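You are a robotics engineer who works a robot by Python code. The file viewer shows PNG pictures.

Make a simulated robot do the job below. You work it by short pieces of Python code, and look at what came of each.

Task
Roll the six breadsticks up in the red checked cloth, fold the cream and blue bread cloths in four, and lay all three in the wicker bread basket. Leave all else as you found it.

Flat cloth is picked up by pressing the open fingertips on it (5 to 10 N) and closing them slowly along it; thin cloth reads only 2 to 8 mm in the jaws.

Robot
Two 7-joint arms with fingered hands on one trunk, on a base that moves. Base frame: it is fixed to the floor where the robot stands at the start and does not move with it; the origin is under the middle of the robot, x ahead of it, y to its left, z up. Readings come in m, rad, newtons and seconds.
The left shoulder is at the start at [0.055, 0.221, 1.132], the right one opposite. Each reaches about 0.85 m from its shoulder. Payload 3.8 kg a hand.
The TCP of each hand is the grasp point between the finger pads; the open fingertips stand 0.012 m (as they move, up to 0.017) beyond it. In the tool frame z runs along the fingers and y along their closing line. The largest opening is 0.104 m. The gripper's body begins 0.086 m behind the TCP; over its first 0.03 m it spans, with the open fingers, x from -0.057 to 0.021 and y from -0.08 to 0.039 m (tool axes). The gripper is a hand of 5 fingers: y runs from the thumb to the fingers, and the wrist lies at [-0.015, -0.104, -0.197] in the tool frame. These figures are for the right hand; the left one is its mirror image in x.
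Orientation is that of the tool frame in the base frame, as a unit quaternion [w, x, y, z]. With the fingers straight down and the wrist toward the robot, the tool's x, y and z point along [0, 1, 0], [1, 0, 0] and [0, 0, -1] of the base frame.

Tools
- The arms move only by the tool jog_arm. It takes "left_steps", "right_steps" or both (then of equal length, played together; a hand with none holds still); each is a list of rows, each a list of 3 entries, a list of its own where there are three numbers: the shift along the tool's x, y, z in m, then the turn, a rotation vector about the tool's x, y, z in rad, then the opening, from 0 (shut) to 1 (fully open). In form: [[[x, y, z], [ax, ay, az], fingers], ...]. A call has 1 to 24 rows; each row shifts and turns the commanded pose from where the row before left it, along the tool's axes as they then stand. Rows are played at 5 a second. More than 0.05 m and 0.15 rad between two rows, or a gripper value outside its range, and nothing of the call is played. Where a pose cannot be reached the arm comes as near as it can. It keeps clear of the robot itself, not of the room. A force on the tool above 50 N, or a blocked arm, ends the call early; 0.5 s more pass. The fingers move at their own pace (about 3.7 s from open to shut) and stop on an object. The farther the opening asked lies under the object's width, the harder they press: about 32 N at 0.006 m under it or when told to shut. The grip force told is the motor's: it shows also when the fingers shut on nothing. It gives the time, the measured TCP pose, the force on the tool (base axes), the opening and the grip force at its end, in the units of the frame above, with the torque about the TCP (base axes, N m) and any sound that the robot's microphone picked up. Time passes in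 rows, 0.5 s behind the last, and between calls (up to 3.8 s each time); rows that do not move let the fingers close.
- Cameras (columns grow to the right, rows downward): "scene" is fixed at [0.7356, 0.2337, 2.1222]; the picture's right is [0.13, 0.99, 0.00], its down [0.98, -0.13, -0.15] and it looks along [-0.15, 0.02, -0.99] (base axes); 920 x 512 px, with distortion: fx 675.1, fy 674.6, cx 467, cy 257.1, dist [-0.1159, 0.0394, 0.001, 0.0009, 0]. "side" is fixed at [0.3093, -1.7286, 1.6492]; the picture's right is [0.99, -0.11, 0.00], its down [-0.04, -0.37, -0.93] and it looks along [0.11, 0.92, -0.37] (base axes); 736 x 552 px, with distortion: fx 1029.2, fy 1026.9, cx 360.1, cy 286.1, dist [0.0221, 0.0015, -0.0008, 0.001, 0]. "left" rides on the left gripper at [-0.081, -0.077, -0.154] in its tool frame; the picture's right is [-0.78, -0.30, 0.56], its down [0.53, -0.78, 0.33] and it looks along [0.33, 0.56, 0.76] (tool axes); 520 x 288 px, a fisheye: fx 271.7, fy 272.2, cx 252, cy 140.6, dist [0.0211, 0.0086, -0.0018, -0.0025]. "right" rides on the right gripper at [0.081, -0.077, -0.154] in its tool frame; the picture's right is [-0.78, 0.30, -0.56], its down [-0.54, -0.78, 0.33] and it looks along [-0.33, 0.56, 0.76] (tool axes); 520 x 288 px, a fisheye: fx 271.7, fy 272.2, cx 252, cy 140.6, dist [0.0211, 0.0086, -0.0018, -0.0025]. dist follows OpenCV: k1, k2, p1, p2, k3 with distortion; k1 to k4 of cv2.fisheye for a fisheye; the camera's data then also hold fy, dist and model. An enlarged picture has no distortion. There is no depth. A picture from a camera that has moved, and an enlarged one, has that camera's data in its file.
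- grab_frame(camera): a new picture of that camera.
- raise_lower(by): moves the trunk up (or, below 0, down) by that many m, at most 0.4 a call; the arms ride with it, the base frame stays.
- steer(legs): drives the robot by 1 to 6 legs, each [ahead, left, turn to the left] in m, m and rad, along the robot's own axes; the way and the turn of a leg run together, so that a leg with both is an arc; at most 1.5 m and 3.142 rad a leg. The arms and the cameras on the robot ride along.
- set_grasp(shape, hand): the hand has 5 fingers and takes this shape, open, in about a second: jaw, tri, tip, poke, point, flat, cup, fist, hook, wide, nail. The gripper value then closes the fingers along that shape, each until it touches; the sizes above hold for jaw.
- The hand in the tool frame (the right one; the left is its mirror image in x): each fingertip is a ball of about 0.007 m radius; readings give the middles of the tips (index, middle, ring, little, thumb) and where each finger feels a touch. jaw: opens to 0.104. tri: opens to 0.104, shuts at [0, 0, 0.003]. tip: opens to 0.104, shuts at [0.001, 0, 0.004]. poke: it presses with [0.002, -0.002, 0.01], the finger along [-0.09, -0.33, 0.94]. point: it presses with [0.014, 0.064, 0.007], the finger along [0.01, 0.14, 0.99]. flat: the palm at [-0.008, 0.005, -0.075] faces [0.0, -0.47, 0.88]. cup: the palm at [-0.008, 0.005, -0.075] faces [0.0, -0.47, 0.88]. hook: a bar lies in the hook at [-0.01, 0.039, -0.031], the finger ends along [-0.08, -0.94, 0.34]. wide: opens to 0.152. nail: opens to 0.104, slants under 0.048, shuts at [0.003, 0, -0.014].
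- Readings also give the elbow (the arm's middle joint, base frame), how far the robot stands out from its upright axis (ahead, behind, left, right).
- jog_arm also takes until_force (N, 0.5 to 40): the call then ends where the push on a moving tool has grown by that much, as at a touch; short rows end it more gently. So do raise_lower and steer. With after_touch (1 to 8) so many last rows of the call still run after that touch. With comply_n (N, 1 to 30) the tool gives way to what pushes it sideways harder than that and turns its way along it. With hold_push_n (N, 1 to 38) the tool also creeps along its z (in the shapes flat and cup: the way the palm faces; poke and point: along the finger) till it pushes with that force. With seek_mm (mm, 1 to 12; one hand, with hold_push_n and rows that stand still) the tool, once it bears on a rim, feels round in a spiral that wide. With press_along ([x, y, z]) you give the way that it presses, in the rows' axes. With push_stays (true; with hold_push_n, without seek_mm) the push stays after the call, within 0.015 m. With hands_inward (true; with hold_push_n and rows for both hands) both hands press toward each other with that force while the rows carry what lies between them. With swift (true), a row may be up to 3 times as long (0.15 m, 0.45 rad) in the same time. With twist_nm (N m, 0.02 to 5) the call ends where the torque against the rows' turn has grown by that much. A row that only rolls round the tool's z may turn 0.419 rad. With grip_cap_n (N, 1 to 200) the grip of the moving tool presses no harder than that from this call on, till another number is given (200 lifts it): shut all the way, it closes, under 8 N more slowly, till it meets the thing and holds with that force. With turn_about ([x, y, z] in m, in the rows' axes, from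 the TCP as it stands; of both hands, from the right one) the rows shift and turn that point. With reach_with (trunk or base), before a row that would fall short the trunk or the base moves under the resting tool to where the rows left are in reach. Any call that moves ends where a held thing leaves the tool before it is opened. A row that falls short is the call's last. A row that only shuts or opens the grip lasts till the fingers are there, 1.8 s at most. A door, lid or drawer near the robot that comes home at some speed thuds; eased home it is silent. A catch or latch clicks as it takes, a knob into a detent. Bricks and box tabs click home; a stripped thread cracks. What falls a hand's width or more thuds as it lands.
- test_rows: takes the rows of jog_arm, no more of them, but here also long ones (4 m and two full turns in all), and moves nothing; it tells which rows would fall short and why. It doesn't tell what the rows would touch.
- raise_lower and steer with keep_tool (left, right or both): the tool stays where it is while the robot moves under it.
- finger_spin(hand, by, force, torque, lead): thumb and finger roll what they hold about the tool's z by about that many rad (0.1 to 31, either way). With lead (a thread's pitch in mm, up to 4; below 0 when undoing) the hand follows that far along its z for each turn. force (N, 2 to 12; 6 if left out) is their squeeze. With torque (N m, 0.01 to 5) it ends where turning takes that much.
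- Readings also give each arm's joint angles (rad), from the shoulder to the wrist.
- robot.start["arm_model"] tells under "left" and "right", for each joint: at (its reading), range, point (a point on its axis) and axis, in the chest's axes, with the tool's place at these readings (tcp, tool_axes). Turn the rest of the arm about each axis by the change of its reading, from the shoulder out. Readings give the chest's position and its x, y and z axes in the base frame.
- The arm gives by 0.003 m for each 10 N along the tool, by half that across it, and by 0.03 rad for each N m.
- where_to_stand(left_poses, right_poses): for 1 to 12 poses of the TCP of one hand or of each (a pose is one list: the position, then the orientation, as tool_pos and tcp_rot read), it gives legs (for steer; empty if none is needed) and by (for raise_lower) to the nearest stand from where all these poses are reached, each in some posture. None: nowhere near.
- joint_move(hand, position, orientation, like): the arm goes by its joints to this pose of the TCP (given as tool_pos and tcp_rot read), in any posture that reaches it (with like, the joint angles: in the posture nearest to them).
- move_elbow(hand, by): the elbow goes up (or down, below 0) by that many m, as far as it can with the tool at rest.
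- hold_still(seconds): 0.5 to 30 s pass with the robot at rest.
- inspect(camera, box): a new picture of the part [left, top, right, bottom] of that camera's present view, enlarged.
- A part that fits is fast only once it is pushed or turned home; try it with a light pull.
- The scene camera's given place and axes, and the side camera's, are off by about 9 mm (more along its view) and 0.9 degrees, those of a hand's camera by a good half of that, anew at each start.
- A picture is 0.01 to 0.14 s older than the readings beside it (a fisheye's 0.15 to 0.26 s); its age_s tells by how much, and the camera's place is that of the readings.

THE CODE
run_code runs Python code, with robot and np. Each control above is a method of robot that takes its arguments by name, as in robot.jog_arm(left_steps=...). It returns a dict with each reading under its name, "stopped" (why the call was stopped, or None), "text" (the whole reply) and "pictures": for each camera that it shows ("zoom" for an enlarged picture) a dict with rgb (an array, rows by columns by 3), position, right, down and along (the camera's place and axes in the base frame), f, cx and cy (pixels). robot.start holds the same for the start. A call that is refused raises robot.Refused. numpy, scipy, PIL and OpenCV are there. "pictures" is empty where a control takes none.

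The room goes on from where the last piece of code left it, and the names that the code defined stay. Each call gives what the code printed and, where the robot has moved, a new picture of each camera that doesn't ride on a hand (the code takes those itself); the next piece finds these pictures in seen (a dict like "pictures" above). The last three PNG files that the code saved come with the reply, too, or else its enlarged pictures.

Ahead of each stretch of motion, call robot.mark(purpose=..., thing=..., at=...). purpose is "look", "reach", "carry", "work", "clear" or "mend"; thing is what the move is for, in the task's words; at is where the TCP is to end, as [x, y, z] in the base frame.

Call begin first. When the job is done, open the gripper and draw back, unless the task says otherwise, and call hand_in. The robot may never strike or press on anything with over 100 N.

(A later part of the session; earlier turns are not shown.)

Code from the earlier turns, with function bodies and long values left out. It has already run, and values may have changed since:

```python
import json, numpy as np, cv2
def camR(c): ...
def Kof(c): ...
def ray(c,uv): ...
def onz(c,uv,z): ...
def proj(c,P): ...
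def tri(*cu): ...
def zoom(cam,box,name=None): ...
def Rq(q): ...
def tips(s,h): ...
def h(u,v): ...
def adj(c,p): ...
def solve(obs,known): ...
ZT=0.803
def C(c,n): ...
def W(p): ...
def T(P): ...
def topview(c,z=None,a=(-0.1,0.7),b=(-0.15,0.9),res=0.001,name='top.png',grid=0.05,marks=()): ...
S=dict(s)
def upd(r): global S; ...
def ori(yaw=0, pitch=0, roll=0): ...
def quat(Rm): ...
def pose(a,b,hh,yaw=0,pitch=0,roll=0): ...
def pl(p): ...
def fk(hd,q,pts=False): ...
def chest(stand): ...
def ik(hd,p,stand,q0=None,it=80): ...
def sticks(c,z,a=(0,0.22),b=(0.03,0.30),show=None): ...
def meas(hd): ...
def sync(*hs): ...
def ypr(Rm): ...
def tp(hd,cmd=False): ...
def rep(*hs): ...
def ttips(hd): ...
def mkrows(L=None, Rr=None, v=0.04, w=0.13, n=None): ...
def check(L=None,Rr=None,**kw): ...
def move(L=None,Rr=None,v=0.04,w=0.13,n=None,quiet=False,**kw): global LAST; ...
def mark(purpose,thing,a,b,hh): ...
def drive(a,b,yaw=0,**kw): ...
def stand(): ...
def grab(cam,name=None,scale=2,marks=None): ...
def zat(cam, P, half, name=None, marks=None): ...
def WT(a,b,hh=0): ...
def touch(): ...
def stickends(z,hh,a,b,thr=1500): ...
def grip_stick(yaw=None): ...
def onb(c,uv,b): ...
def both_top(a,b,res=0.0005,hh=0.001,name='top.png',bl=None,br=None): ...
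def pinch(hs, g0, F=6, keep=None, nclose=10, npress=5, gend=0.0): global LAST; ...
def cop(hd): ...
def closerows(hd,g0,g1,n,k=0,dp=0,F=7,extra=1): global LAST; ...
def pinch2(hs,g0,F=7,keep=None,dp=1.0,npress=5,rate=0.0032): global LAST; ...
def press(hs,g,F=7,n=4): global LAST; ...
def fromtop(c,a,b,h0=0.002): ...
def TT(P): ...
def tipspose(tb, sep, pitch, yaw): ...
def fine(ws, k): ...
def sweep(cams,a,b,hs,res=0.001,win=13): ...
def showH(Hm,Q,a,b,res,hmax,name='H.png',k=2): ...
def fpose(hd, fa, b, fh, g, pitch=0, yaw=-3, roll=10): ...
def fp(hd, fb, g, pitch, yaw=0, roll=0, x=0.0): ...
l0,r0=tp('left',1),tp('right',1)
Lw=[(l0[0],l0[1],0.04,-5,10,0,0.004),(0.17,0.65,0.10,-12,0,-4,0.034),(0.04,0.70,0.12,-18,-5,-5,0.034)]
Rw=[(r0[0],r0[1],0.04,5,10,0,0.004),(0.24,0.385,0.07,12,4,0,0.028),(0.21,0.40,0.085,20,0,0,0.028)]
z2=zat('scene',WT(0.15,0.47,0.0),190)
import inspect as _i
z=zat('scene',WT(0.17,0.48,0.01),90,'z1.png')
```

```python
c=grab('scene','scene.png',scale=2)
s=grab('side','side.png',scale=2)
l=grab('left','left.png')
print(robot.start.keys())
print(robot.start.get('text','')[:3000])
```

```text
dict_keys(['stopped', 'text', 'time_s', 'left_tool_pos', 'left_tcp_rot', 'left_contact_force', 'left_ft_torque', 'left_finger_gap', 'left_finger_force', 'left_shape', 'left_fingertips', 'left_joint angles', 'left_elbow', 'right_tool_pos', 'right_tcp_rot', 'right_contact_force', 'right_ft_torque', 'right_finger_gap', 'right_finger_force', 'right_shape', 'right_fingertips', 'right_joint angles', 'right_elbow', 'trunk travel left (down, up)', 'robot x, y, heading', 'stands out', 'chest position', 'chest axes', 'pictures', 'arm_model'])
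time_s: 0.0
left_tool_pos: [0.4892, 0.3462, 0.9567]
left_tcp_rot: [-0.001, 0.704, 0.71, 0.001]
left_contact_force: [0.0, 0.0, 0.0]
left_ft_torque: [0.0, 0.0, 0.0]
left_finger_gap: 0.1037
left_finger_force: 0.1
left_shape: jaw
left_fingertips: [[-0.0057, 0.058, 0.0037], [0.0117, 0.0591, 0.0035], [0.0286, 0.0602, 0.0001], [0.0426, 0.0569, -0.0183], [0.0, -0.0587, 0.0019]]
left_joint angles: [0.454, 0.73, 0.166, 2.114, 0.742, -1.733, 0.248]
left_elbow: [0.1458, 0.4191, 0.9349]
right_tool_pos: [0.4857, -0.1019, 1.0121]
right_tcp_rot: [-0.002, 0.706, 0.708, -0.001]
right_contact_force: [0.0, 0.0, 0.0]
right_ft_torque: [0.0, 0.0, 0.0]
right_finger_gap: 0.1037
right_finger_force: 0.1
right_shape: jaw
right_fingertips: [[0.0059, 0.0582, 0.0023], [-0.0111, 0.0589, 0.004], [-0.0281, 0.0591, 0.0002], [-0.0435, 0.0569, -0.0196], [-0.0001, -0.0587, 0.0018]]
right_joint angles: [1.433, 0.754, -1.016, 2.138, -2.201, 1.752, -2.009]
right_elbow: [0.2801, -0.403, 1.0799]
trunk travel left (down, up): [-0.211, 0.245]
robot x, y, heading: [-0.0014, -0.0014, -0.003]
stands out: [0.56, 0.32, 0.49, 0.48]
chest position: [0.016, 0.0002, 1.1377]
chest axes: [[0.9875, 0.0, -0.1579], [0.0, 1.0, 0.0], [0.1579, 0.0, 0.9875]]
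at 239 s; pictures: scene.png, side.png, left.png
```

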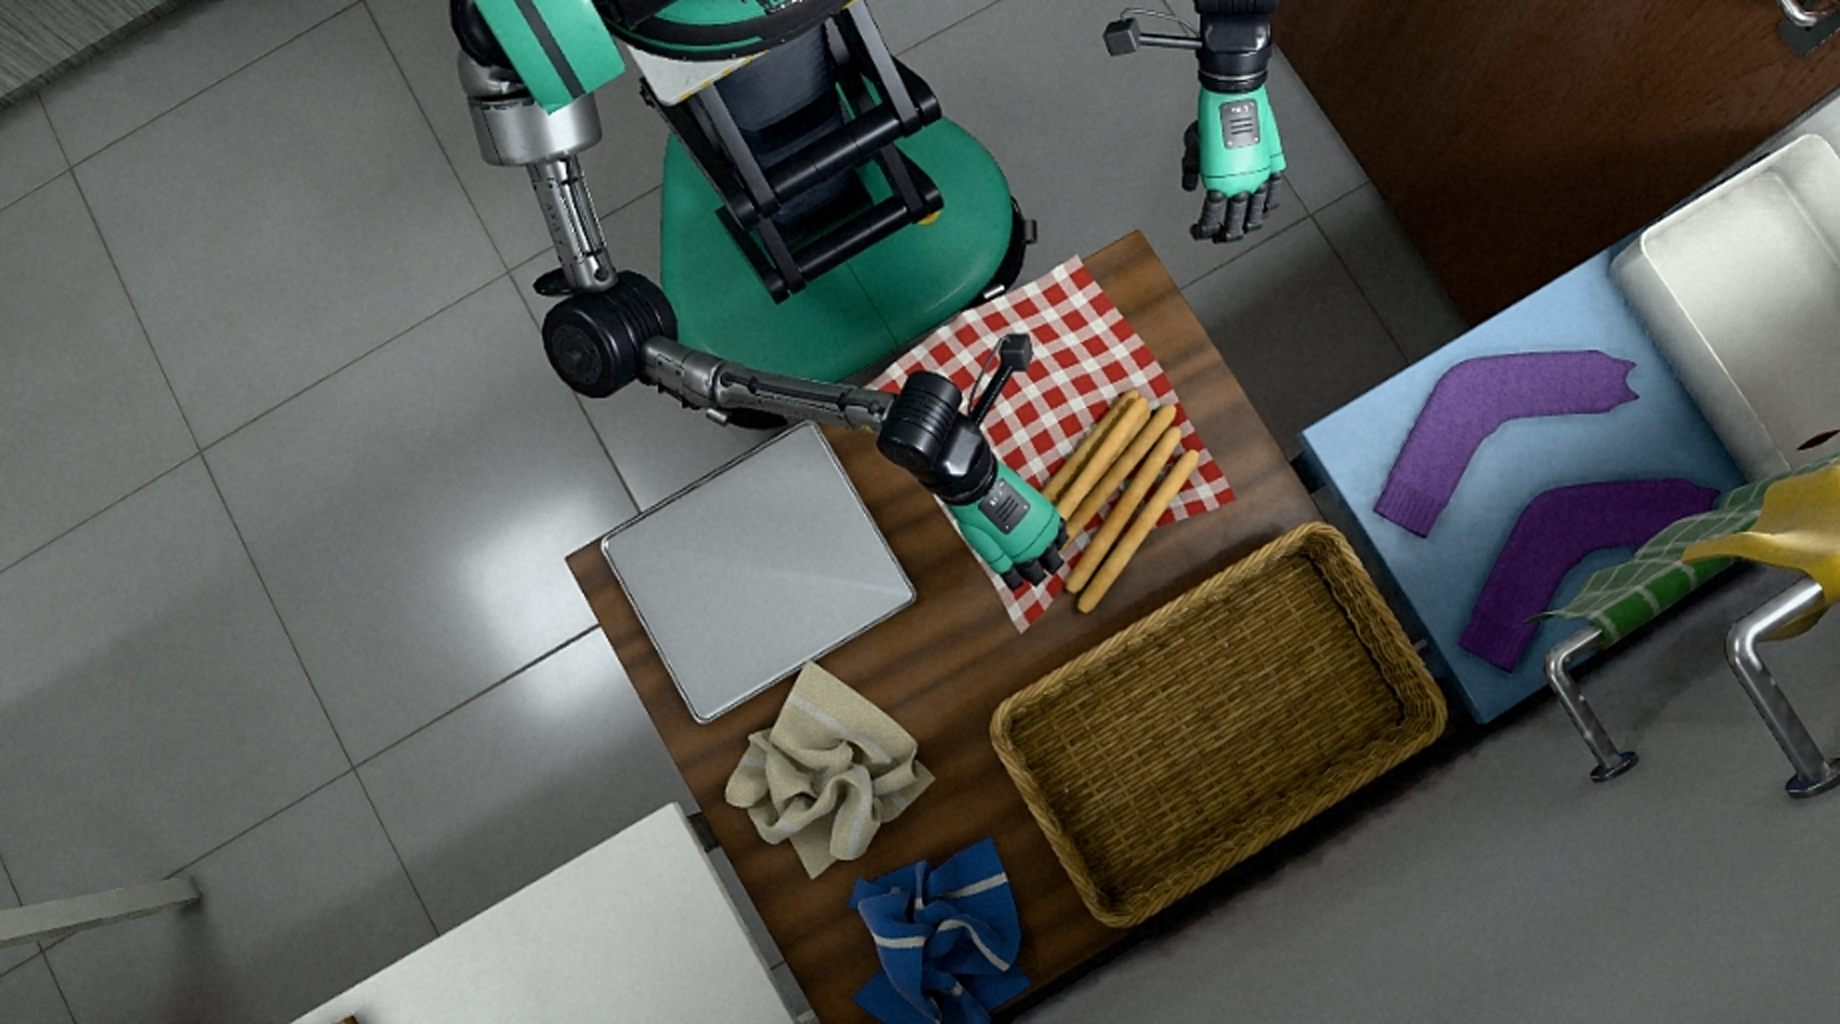

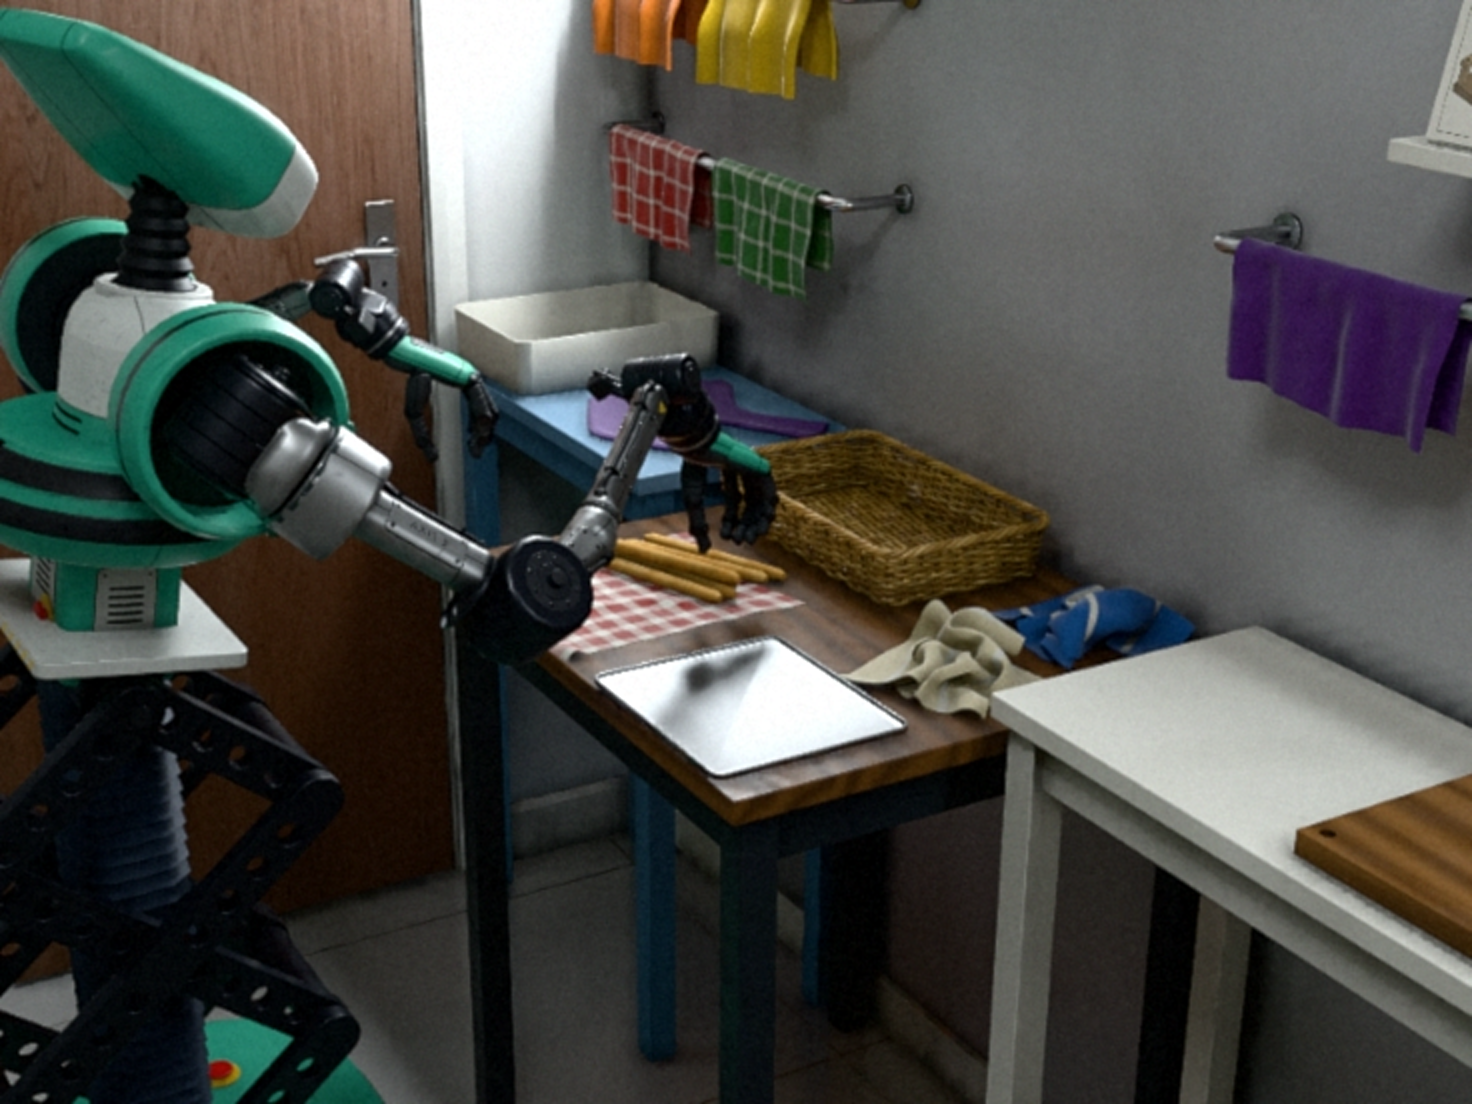

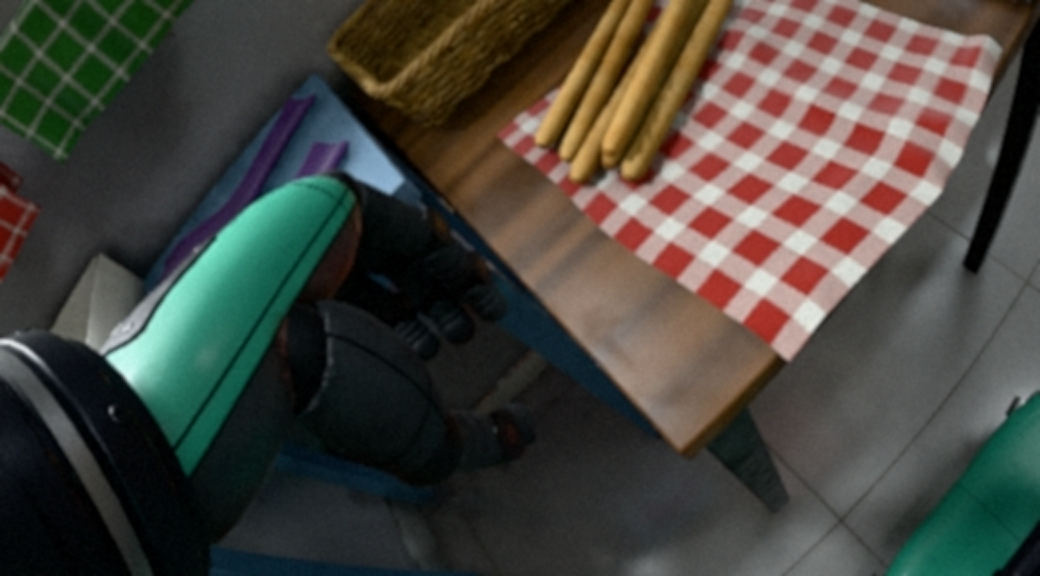

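```python
print(T(c['position']),T(s['position']))
mk=[WT(0.212+d*np.cos(np.radians(19.4)),0.399+d*np.sin(np.radians(19.4)),0.079+e) for d in (0,0.02,0.04,0.06,0.08) for e in (0,0.02,0.04,0.06,0.08)]
zs=zat('side',WT(0.212,0.399,0.13),70,'zs.png',marks=np.array(mk))
z=zat('scene',WT(0.25,0.49,0.01),110,'z1.png')
topview(z,ZT+0.009,(0.08,0.40),(0.33,0.68),0.0004,'top.png',0.02)
print(stickends(z,0.009,(0.1,0.33),(0.46,0.63)))
print(ttips('right'))
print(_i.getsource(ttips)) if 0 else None
```

```text
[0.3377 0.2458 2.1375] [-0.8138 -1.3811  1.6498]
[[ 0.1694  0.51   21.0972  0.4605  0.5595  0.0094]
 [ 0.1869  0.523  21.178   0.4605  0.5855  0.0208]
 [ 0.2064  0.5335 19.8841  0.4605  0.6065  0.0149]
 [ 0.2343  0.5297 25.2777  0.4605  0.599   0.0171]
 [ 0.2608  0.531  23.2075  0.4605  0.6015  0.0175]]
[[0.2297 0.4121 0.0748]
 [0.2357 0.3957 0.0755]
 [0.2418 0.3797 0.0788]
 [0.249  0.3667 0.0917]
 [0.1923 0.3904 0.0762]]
at 239 s; pictures: zs.png, z1.png, top.png
```

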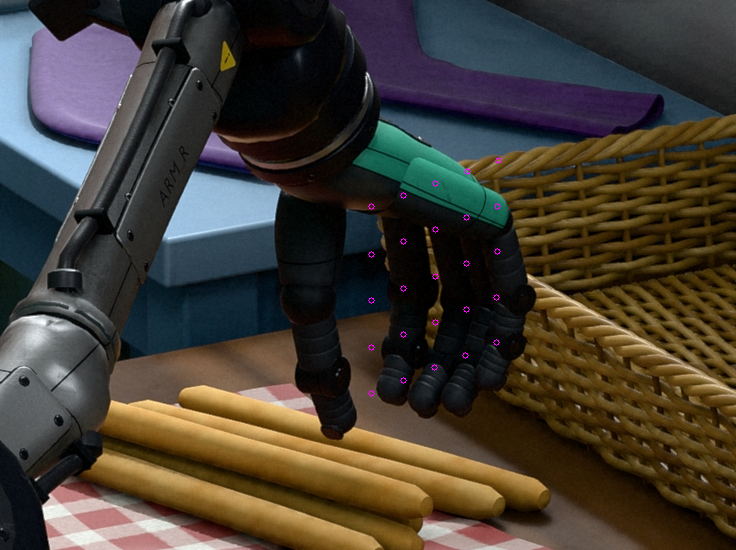

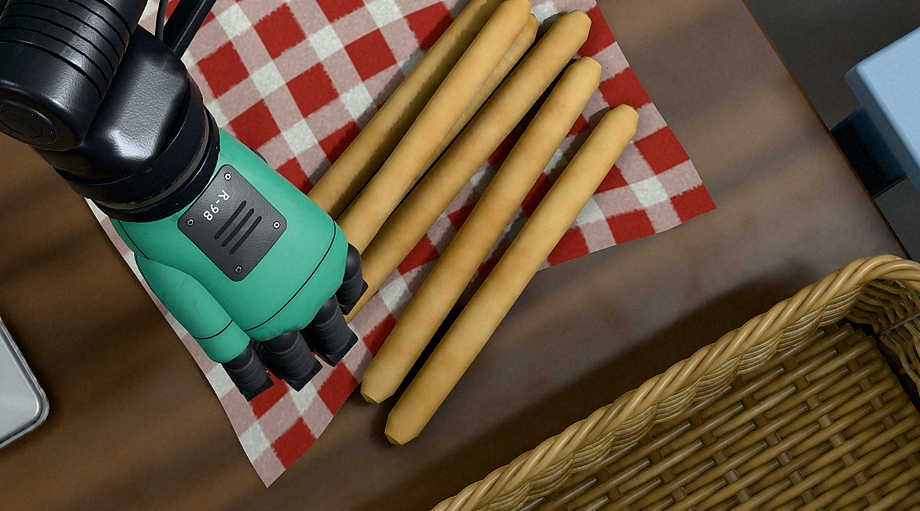

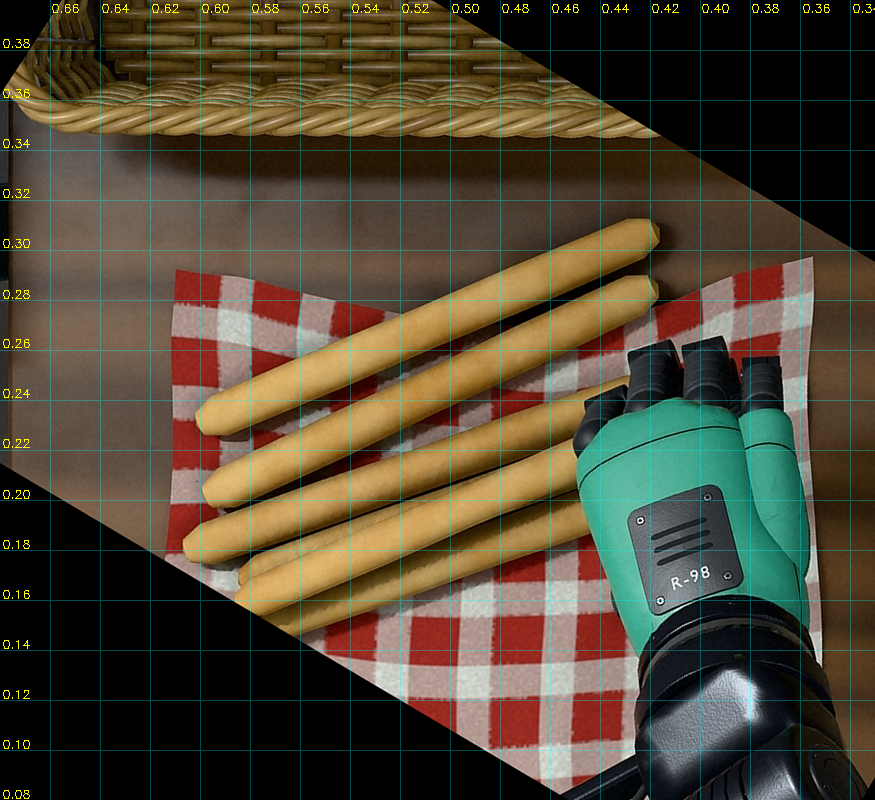

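```python
def along(cn,yaw,d,hh,pitch=0,g=None):
    n_=np.array([np.cos(np.radians(yaw)),np.sin(np.radians(yaw))]);p=np.array(cn)+d*n_+[0.002,0]
    return (p[0],p[1],hh,yaw,pitch,0)+(() if g is None else (g,))
sync()
cn=(0.2702,0.509);yw=23
mark('mend','breadstick',*cn,0.0145)
move(Rr=[along(cn,yw,0.0085,0.045,g=0.027),along(cn,yw,0.0085,0.0235),along(cn,yw,-0.004,0.023),along(cn,yw,0.0,0.0155)],n=[4,2,2,2],until_force=None) if 0 else None
move(Rr=[along(cn,yw,0.0085,0.045,g=0.027),along(cn,yw,0.0085,0.0235),along(cn,yw,-0.004,0.023),along(cn,yw,0.0,0.0155)],n=[4,2,2,2])
touch()
r=zat('right',WT(0.26,0.505,0.01),110,'right.png')
z=zat('scene',WT(0.25,0.49,0.01),110,'z1.png')
```

```text
R [0.2713 0.5092 0.0149] [23.3  0.3  0. ] gap 0.0278 grip 0.1 F [ 0.3 -0.   0.1] q [1.22, -0.01, -0.93, 0.89, 0.58, -1.05, 0.33]
[]
at 242 s; pictures: scene, side, right.png, z1.png
```

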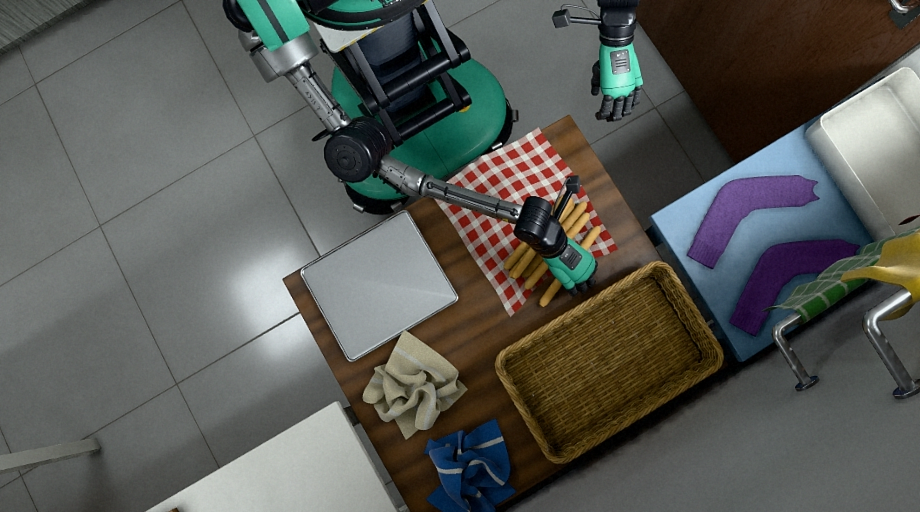

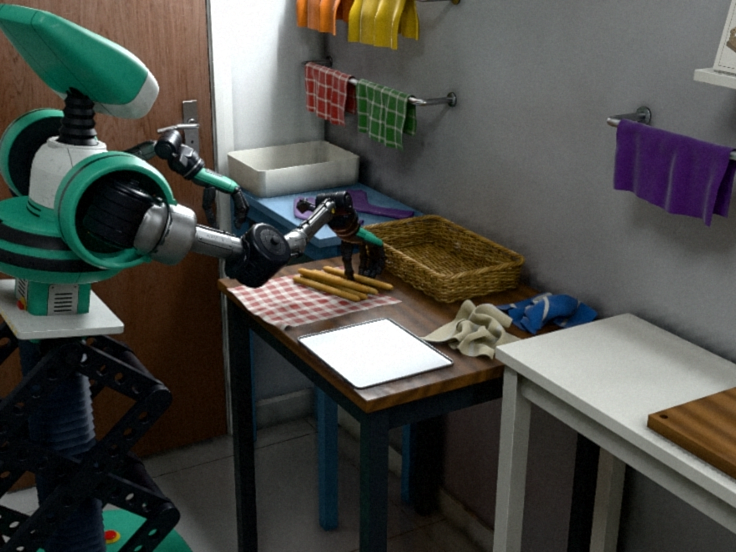

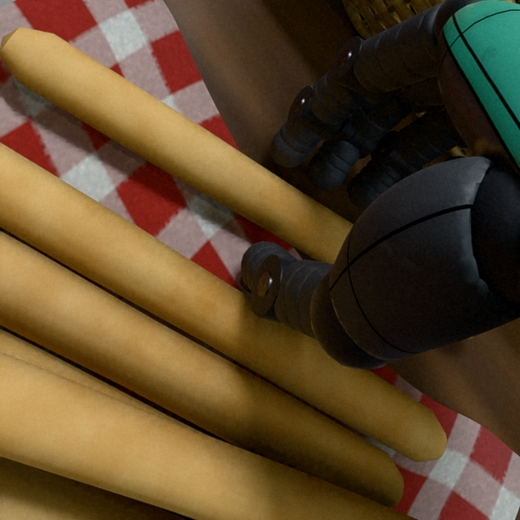

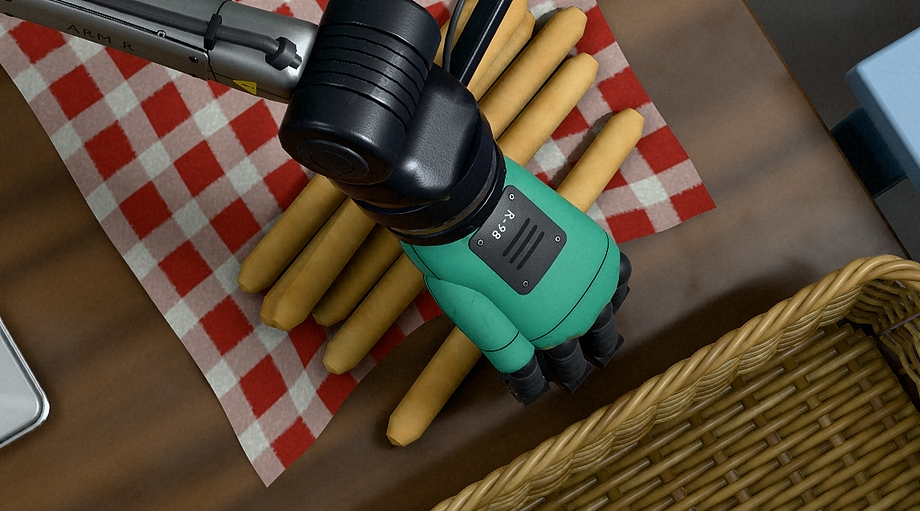

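```python
if grip_stick():
    mark('mend','breadstick',0.087,0.483,0.016)
    move(Rr=[(0.268,0.508,0.06,20,0,0),(0.15,0.49,0.062,5,0,0),(0.087,0.483,0.03,0,0,0)],n=[2,4,3])
z=zat('scene',WT(0.15,0.49,0.01),125,'z1.png')
topview(z,ZT+0.012,(-0.03,0.33),(0.30,0.68),0.0004,'top.png',0.02)
r=grab('right','right.png')
```

```text
R [0.2713 0.5093 0.0154] [23.3  0.3  0. ] gap 0.013 grip 6.3 F [ 0.2 -0.2  0.1] q [1.22, -0.01, -0.93, 0.89, 0.58, -1.05, 0.33]
['right_touch: [[0.0061, 0.0094, 0.0035], [-0.0102, 0.0066, 0.0043], [-0.0272, 0.0044, 0.0035], -, [-0.0004, -0.0104, 0.0036]]']
R [0.0855 0.482  0.03  ] [ 0.2  0.1 -0.2] gap 0.013 grip 6.2 F [ 0.3 -0.1  0. ] q [0.9, 0.28, -1.06, 1.87, 0.22, -1.68, 1.09]
at 246 s; pictures: scene, side, z1.png, top.png, right.png
```

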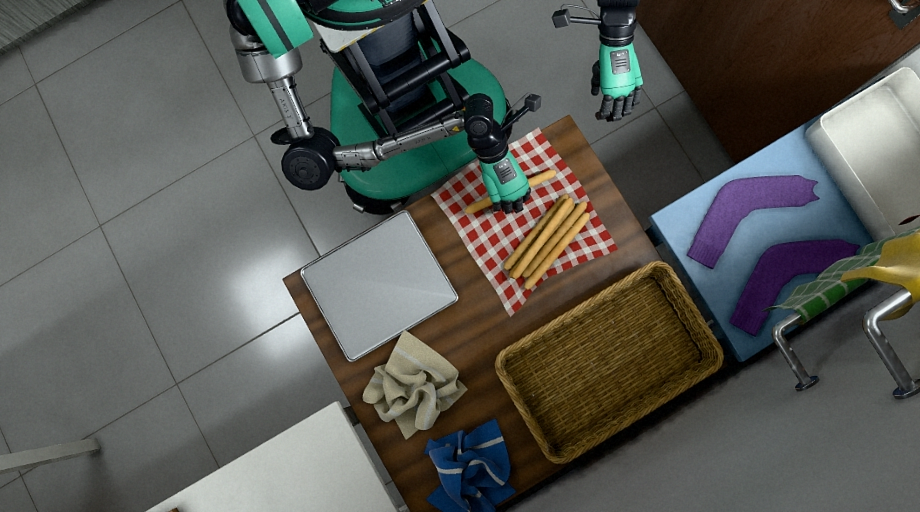

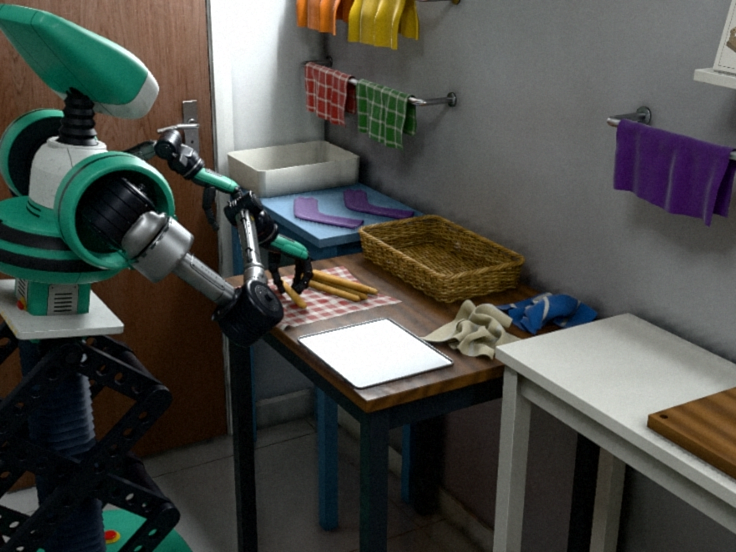

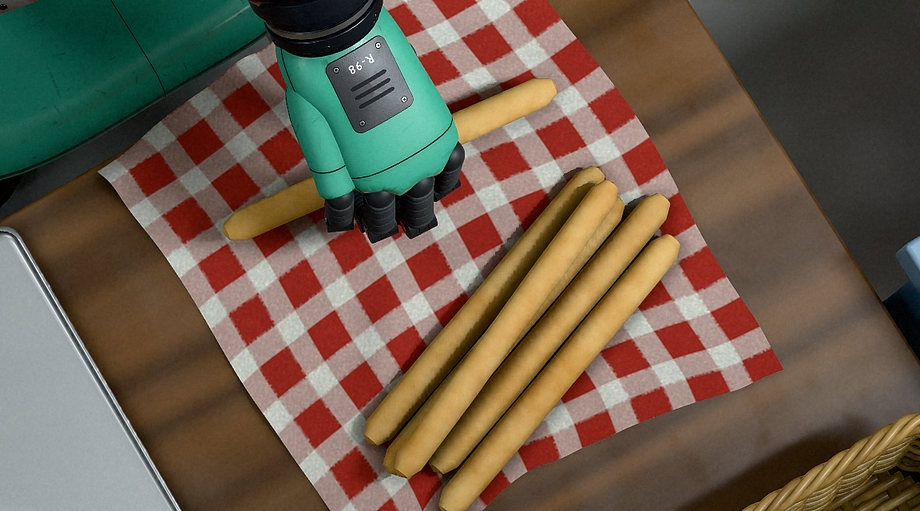

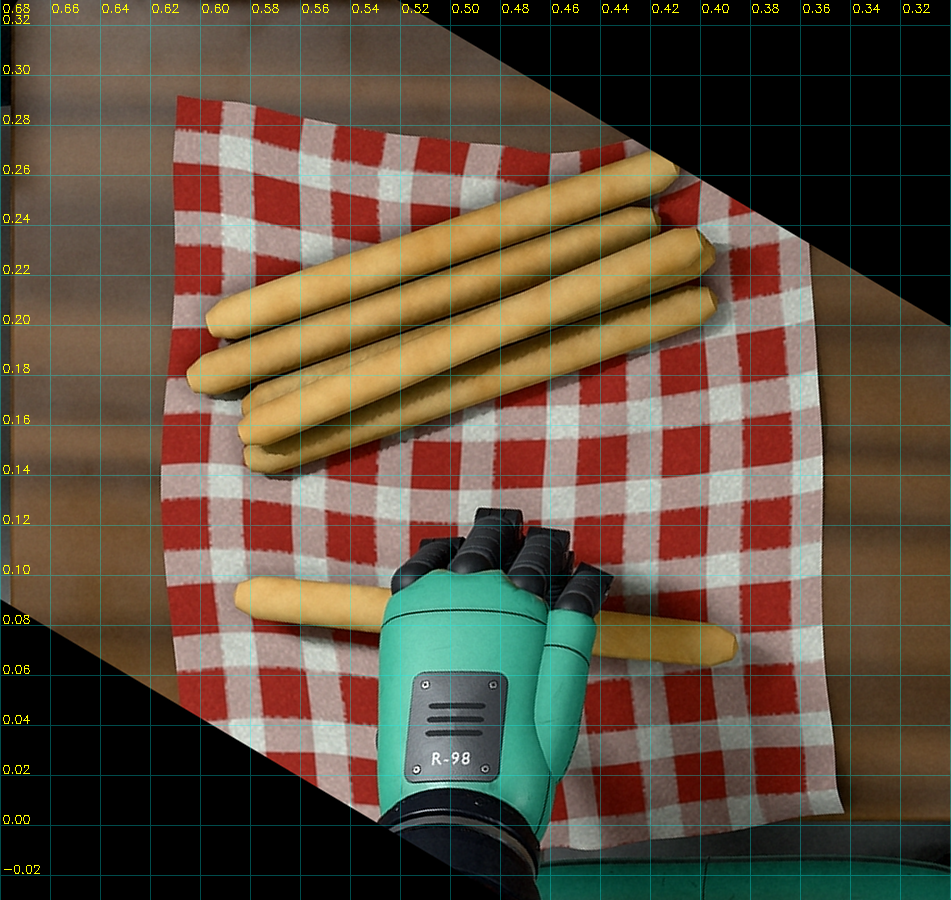

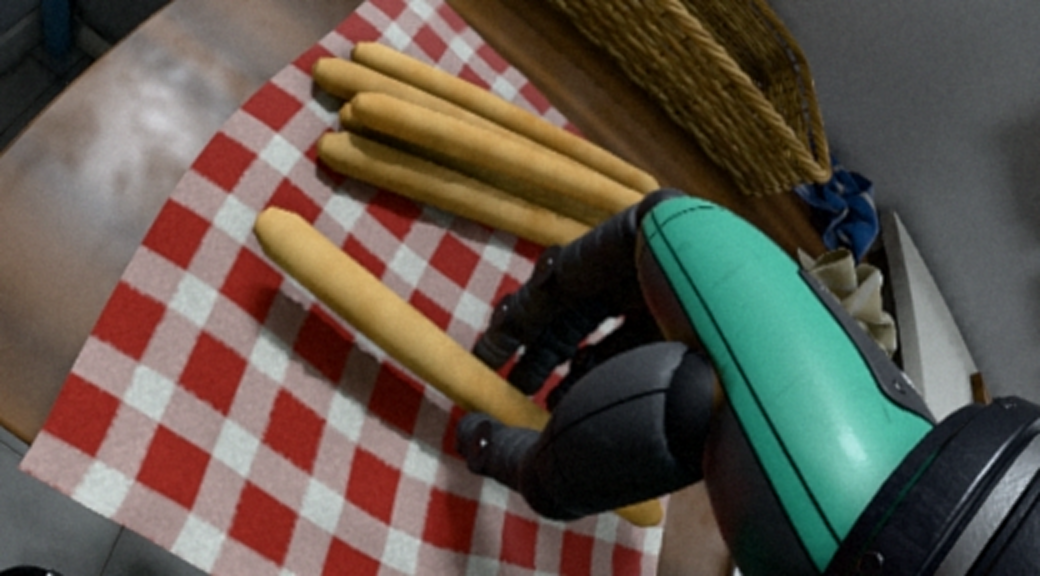

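```python
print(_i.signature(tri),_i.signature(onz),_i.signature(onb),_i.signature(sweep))
print(T(onb(r,(258/2,222/2),0.586)) if 0 else onb(r,(258/2,222/2),0.586))
print(onb(r,(657/2,519/2),0.386))
zs=zat('side',WT(0.09,0.47,0.02),60,'zs.png')
```

```text
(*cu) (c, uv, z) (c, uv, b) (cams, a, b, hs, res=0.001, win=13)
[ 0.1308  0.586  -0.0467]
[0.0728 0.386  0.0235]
at 246 s; pictures: zs.png
```

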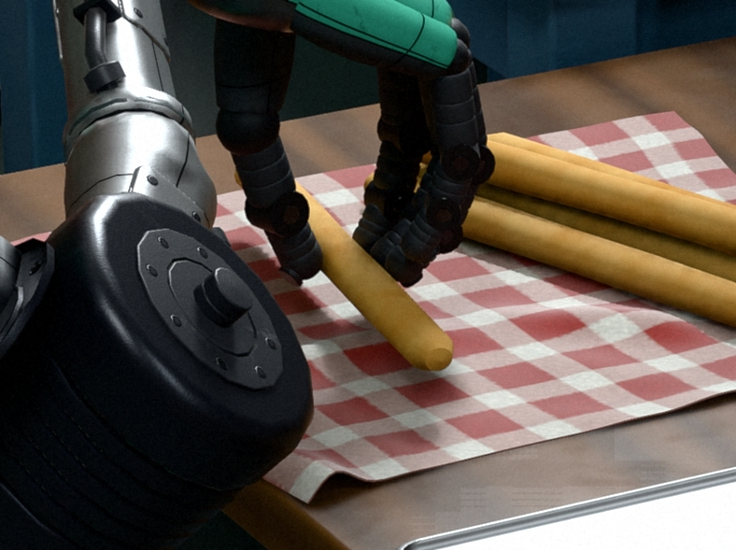

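```python
move(Rr=[(0.0875,0.482,0.0155,6,0,0),(0.0875,0.482,0.0155,6,0,0,0.027)],n=[2,3])
cn=(0.1955,0.490);yw=21.5
mark('mend','breadstick',*cn,0.028)
move(Rr=[(0.092,0.482,0.055,7,0,0),along(cn,yw,0,0.058),along(cn,yw,0,0.028)],n=[2,4,3])
touch()
z=zat('scene',WT(0.15,0.49,0.01),125,'z1.png')
print(stickends(z,0.009,(0.05,0.13),(0.36,0.63),800))
r=zat('right',WT(0.19,0.49,0.02),140,'right.png')
zs=zat('side',WT(0.17,0.47,0.02),60,'zs.png')
```

```text
R [0.0865 0.4813 0.0157] [ 6.3  0.1 -0.3] gap 0.0252 grip 0.0 F [ 0.  -0.2  0.1] q [0.89, 0.32, -1.06, 1.87, 0.26, -1.58, 1.01]
R [0.1966 0.4898 0.0293] [21.9  0.2 -0.2] gap 0.0252 grip 0.0 F [ 0.1 -0.4  1.9] q [1.07, 0.22, -0.97, 1.43, 0.52, -1.26, 0.55]
['right_touch: [[0.0097, 0.0208, 0.0117], -, -, -, -]']
[[ 0.0842  0.5548  7.3816  0.527   0.5825  0.0138]
 [ 0.0881  0.4118 -0.8092  0.385   0.4385  0.0131]]
at 250 s; pictures: scene, side, z1.png, right.png, zs.png
```

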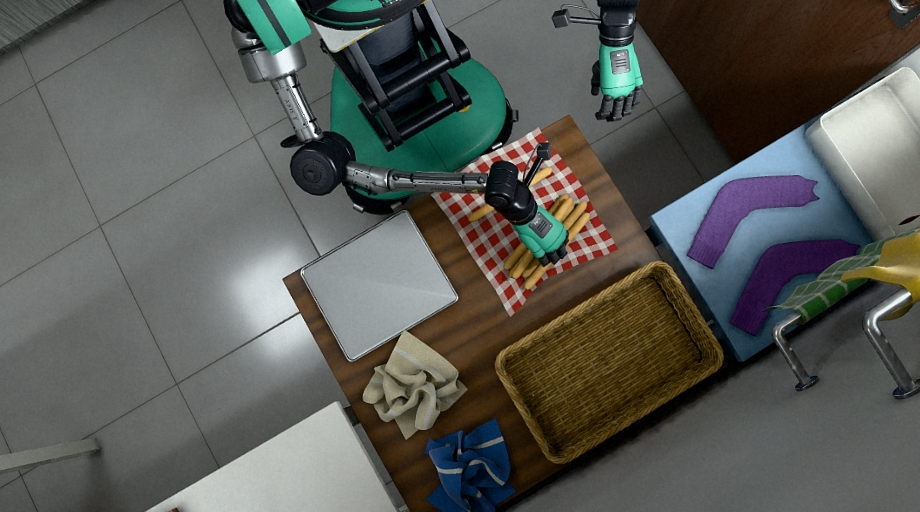

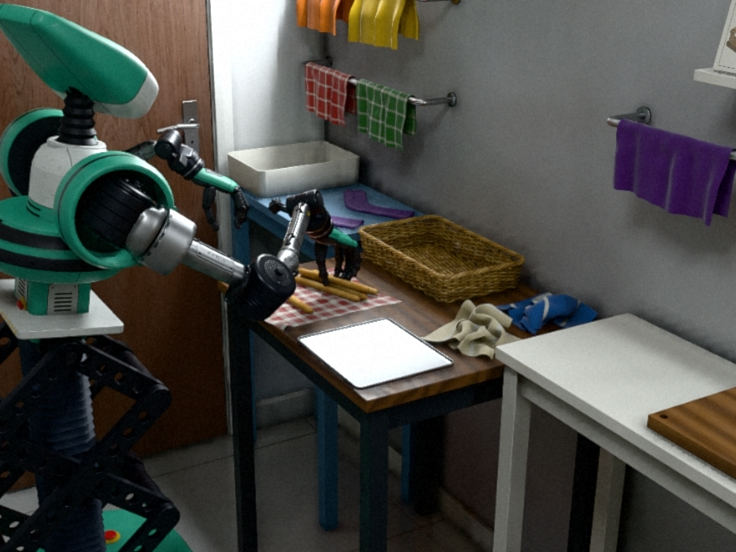

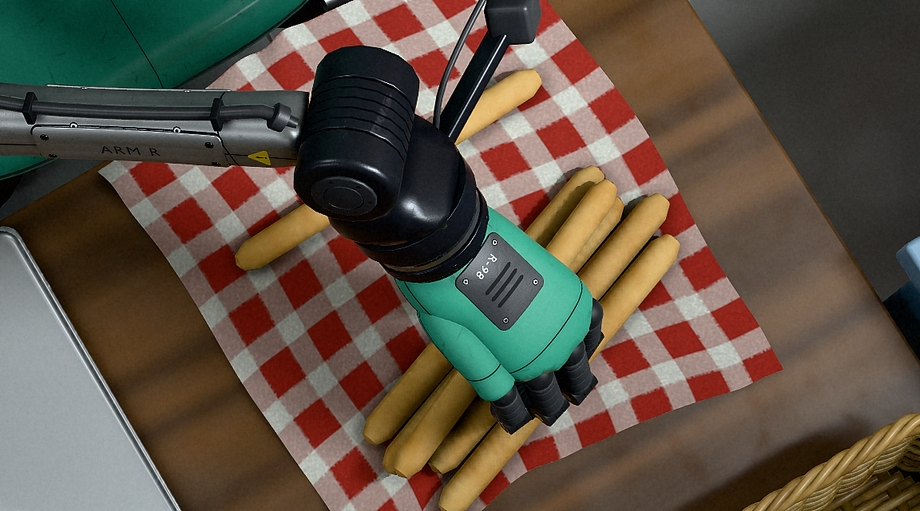

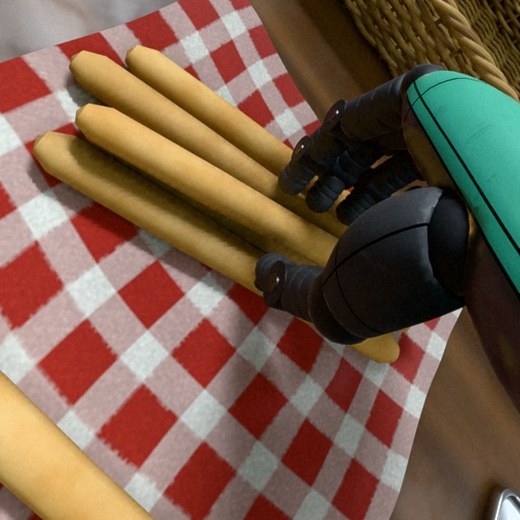

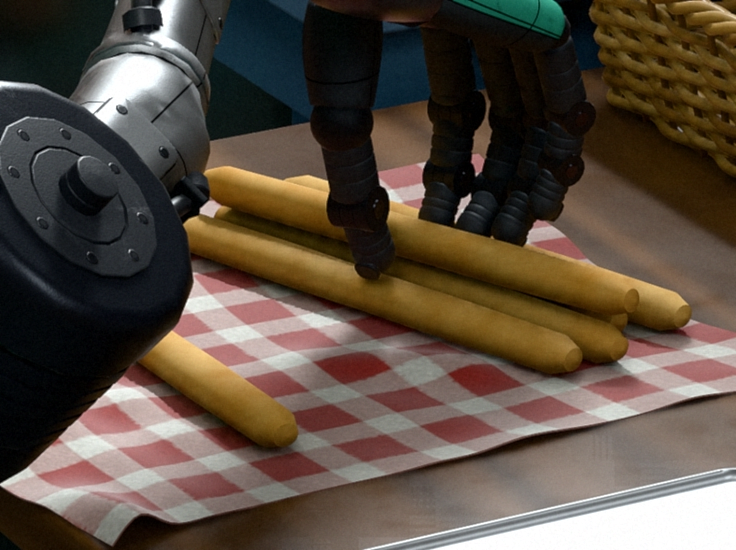

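```python
p=tp('right',1)
move(Rr=[(p[0],p[1],0.030,*p[3:],0.0)],n=[5],grip_cap_n=6);touch()
if S['right_finger_gap']>0.009:
    mark('mend','breadstick',0.106,0.483,0.028)
    move(Rr=[(0.192,0.489,0.06,19,0,0),(0.12,0.483,0.055,7,6,0),(0.107,0.483,0.04,5,10,0)],n=[2,3,2])
z=zat('scene',WT(0.15,0.49,0.01),125,'z1.png')
topview(z,ZT+0.02,(0.03,0.30),(0.33,0.65),0.0004,'top.png',0.02)
zs=zat('side',WT(0.12,0.47,0.02),60,'zs.png')
```

```text
R [0.1965 0.4896 0.0305] [21.9  0.2 -0.2] gap 0.0096 grip 5.7 F [-0.  -0.3  1.3] q [1.07, 0.22, -0.97, 1.43, 0.52, -1.27, 0.55]
['right_touch: [[0.0059, 0.0045, 0.0037], [-0.0094, 0.0043, 0.0065], [-0.0267, 0.0013, 0.0006], -, [0.0004, -0.0154, 0.0034]]']
R [0.1058 0.4819 0.0398] [ 5.1 10.2 -0.1] gap 0.0086 grip 6.7 F [0.1 0.1 0. ] q [1.0, 0.22, -0.97, 1.69, 0.46, -1.69, 0.92]
at 254 s; pictures: scene, side, z1.png, top.png, zs.png
```

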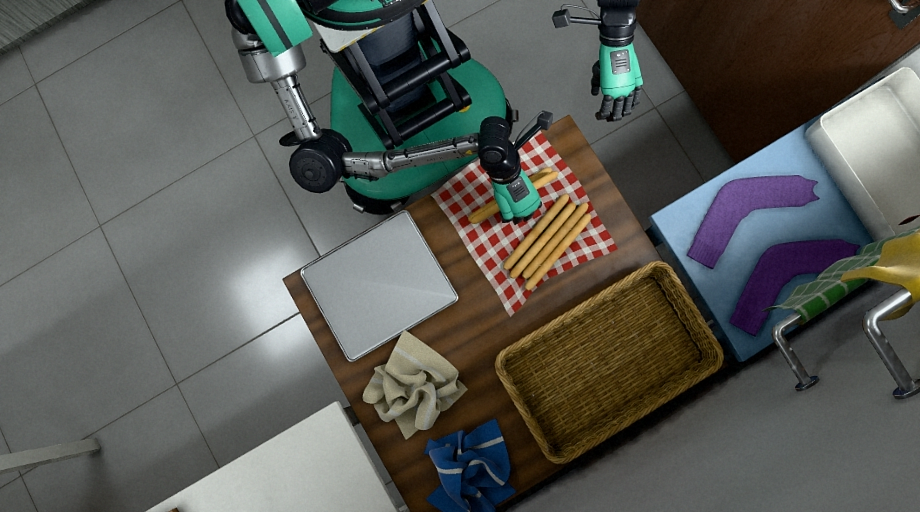

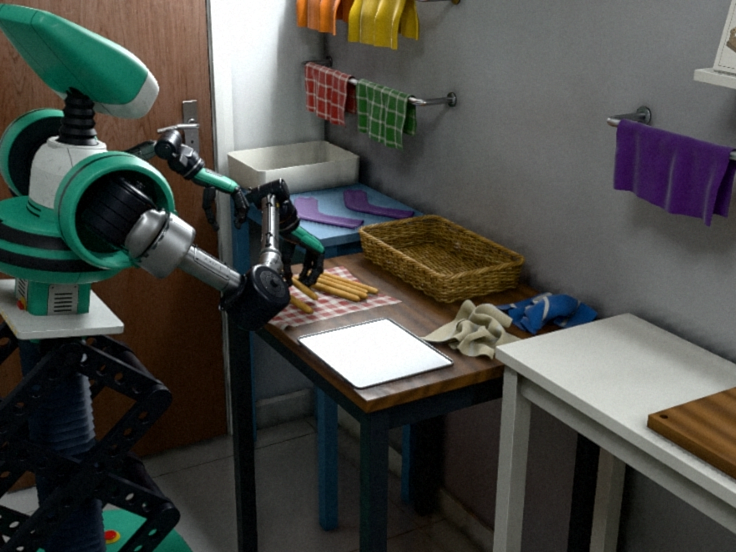

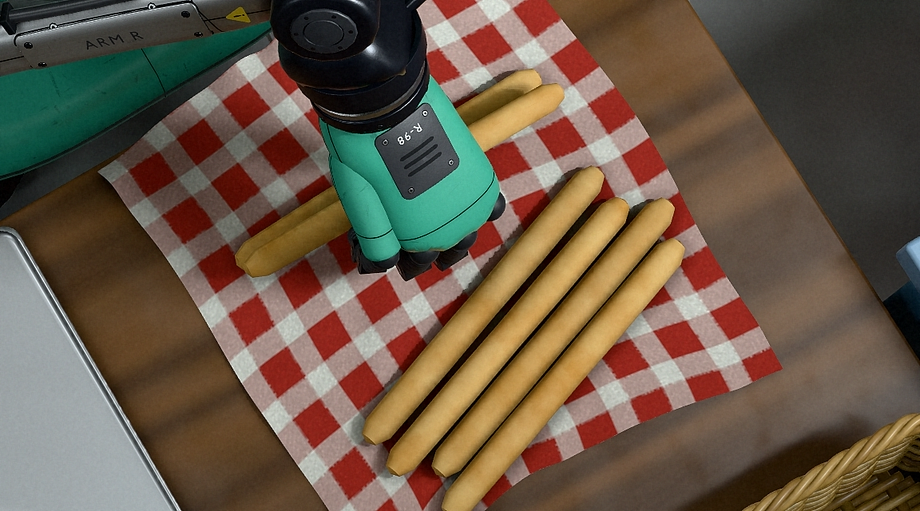

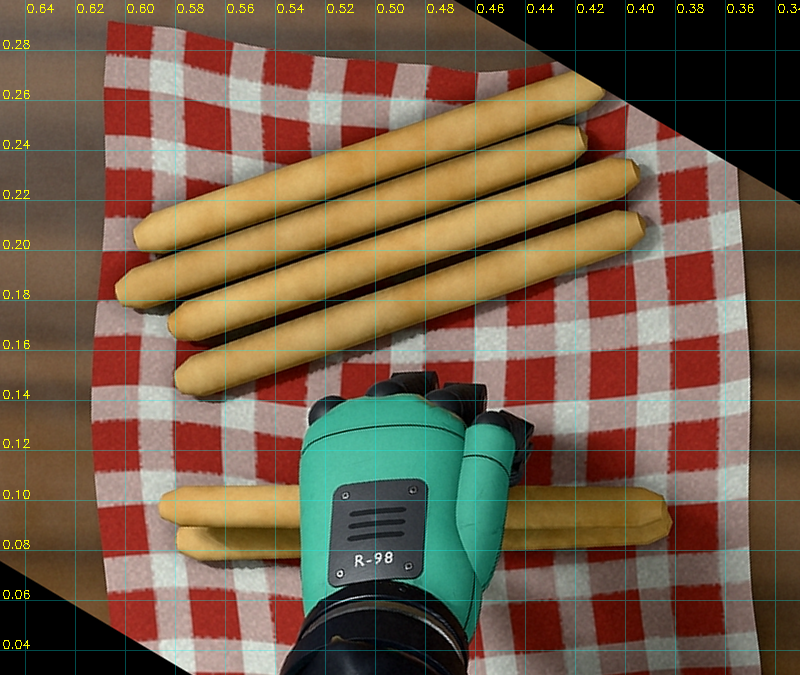

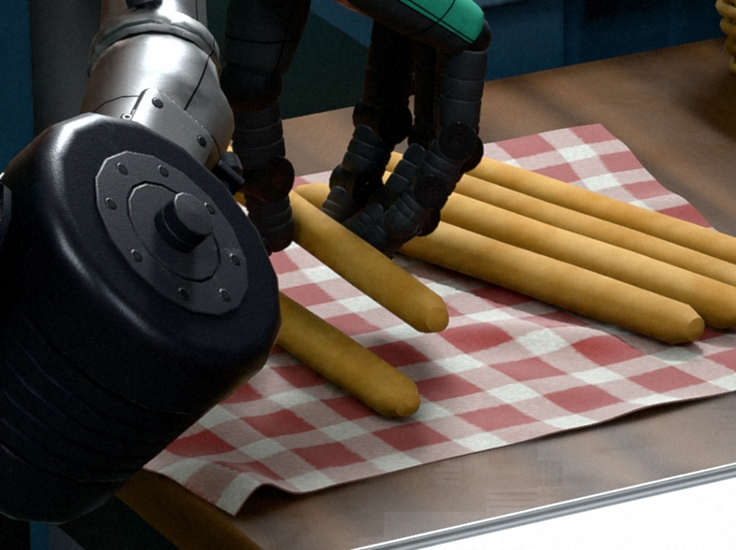

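```python
move(Rr=[(0.111,0.481,0.0255,6,10,0),(0.112,0.481,0.026,6,10,0,0.025)],n=[2,3])
mark('mend','breadstick',0.236,0.503,0.015)
move(Rr=[(0.118,0.482,0.055,8,7,0),along((0.235,0.502),18.5,0.0095,0.05,g=0.027)],n=[2,4])
z=zat('scene',WT(0.17,0.49,0.01),125,'z1.png')
topview(z,ZT+0.009,(0.03,0.30),(0.33,0.65),0.0004,'top.png',0.02)
zs=zat('side',WT(0.16,0.47,0.02),60,'zs.png')
```

```text
R [0.1108 0.4799 0.0258] [ 6.4 10.2 -0.2] gap 0.0213 grip 0.1 F [ 0.1 -0.2  0.2] q [0.98, 0.23, -0.98, 1.66, 0.45, -1.64, 0.89]
R [0.245  0.5048 0.0502] [18.5  0.6 -0. ] gap 0.0229 grip 0.1 F [ 0.4 -0.3  0.2] q [1.2, 0.08, -0.95, 1.14, 0.53, -1.23, 0.52]
at 258 s; pictures: scene, side, z1.png, top.png, zs.png
```

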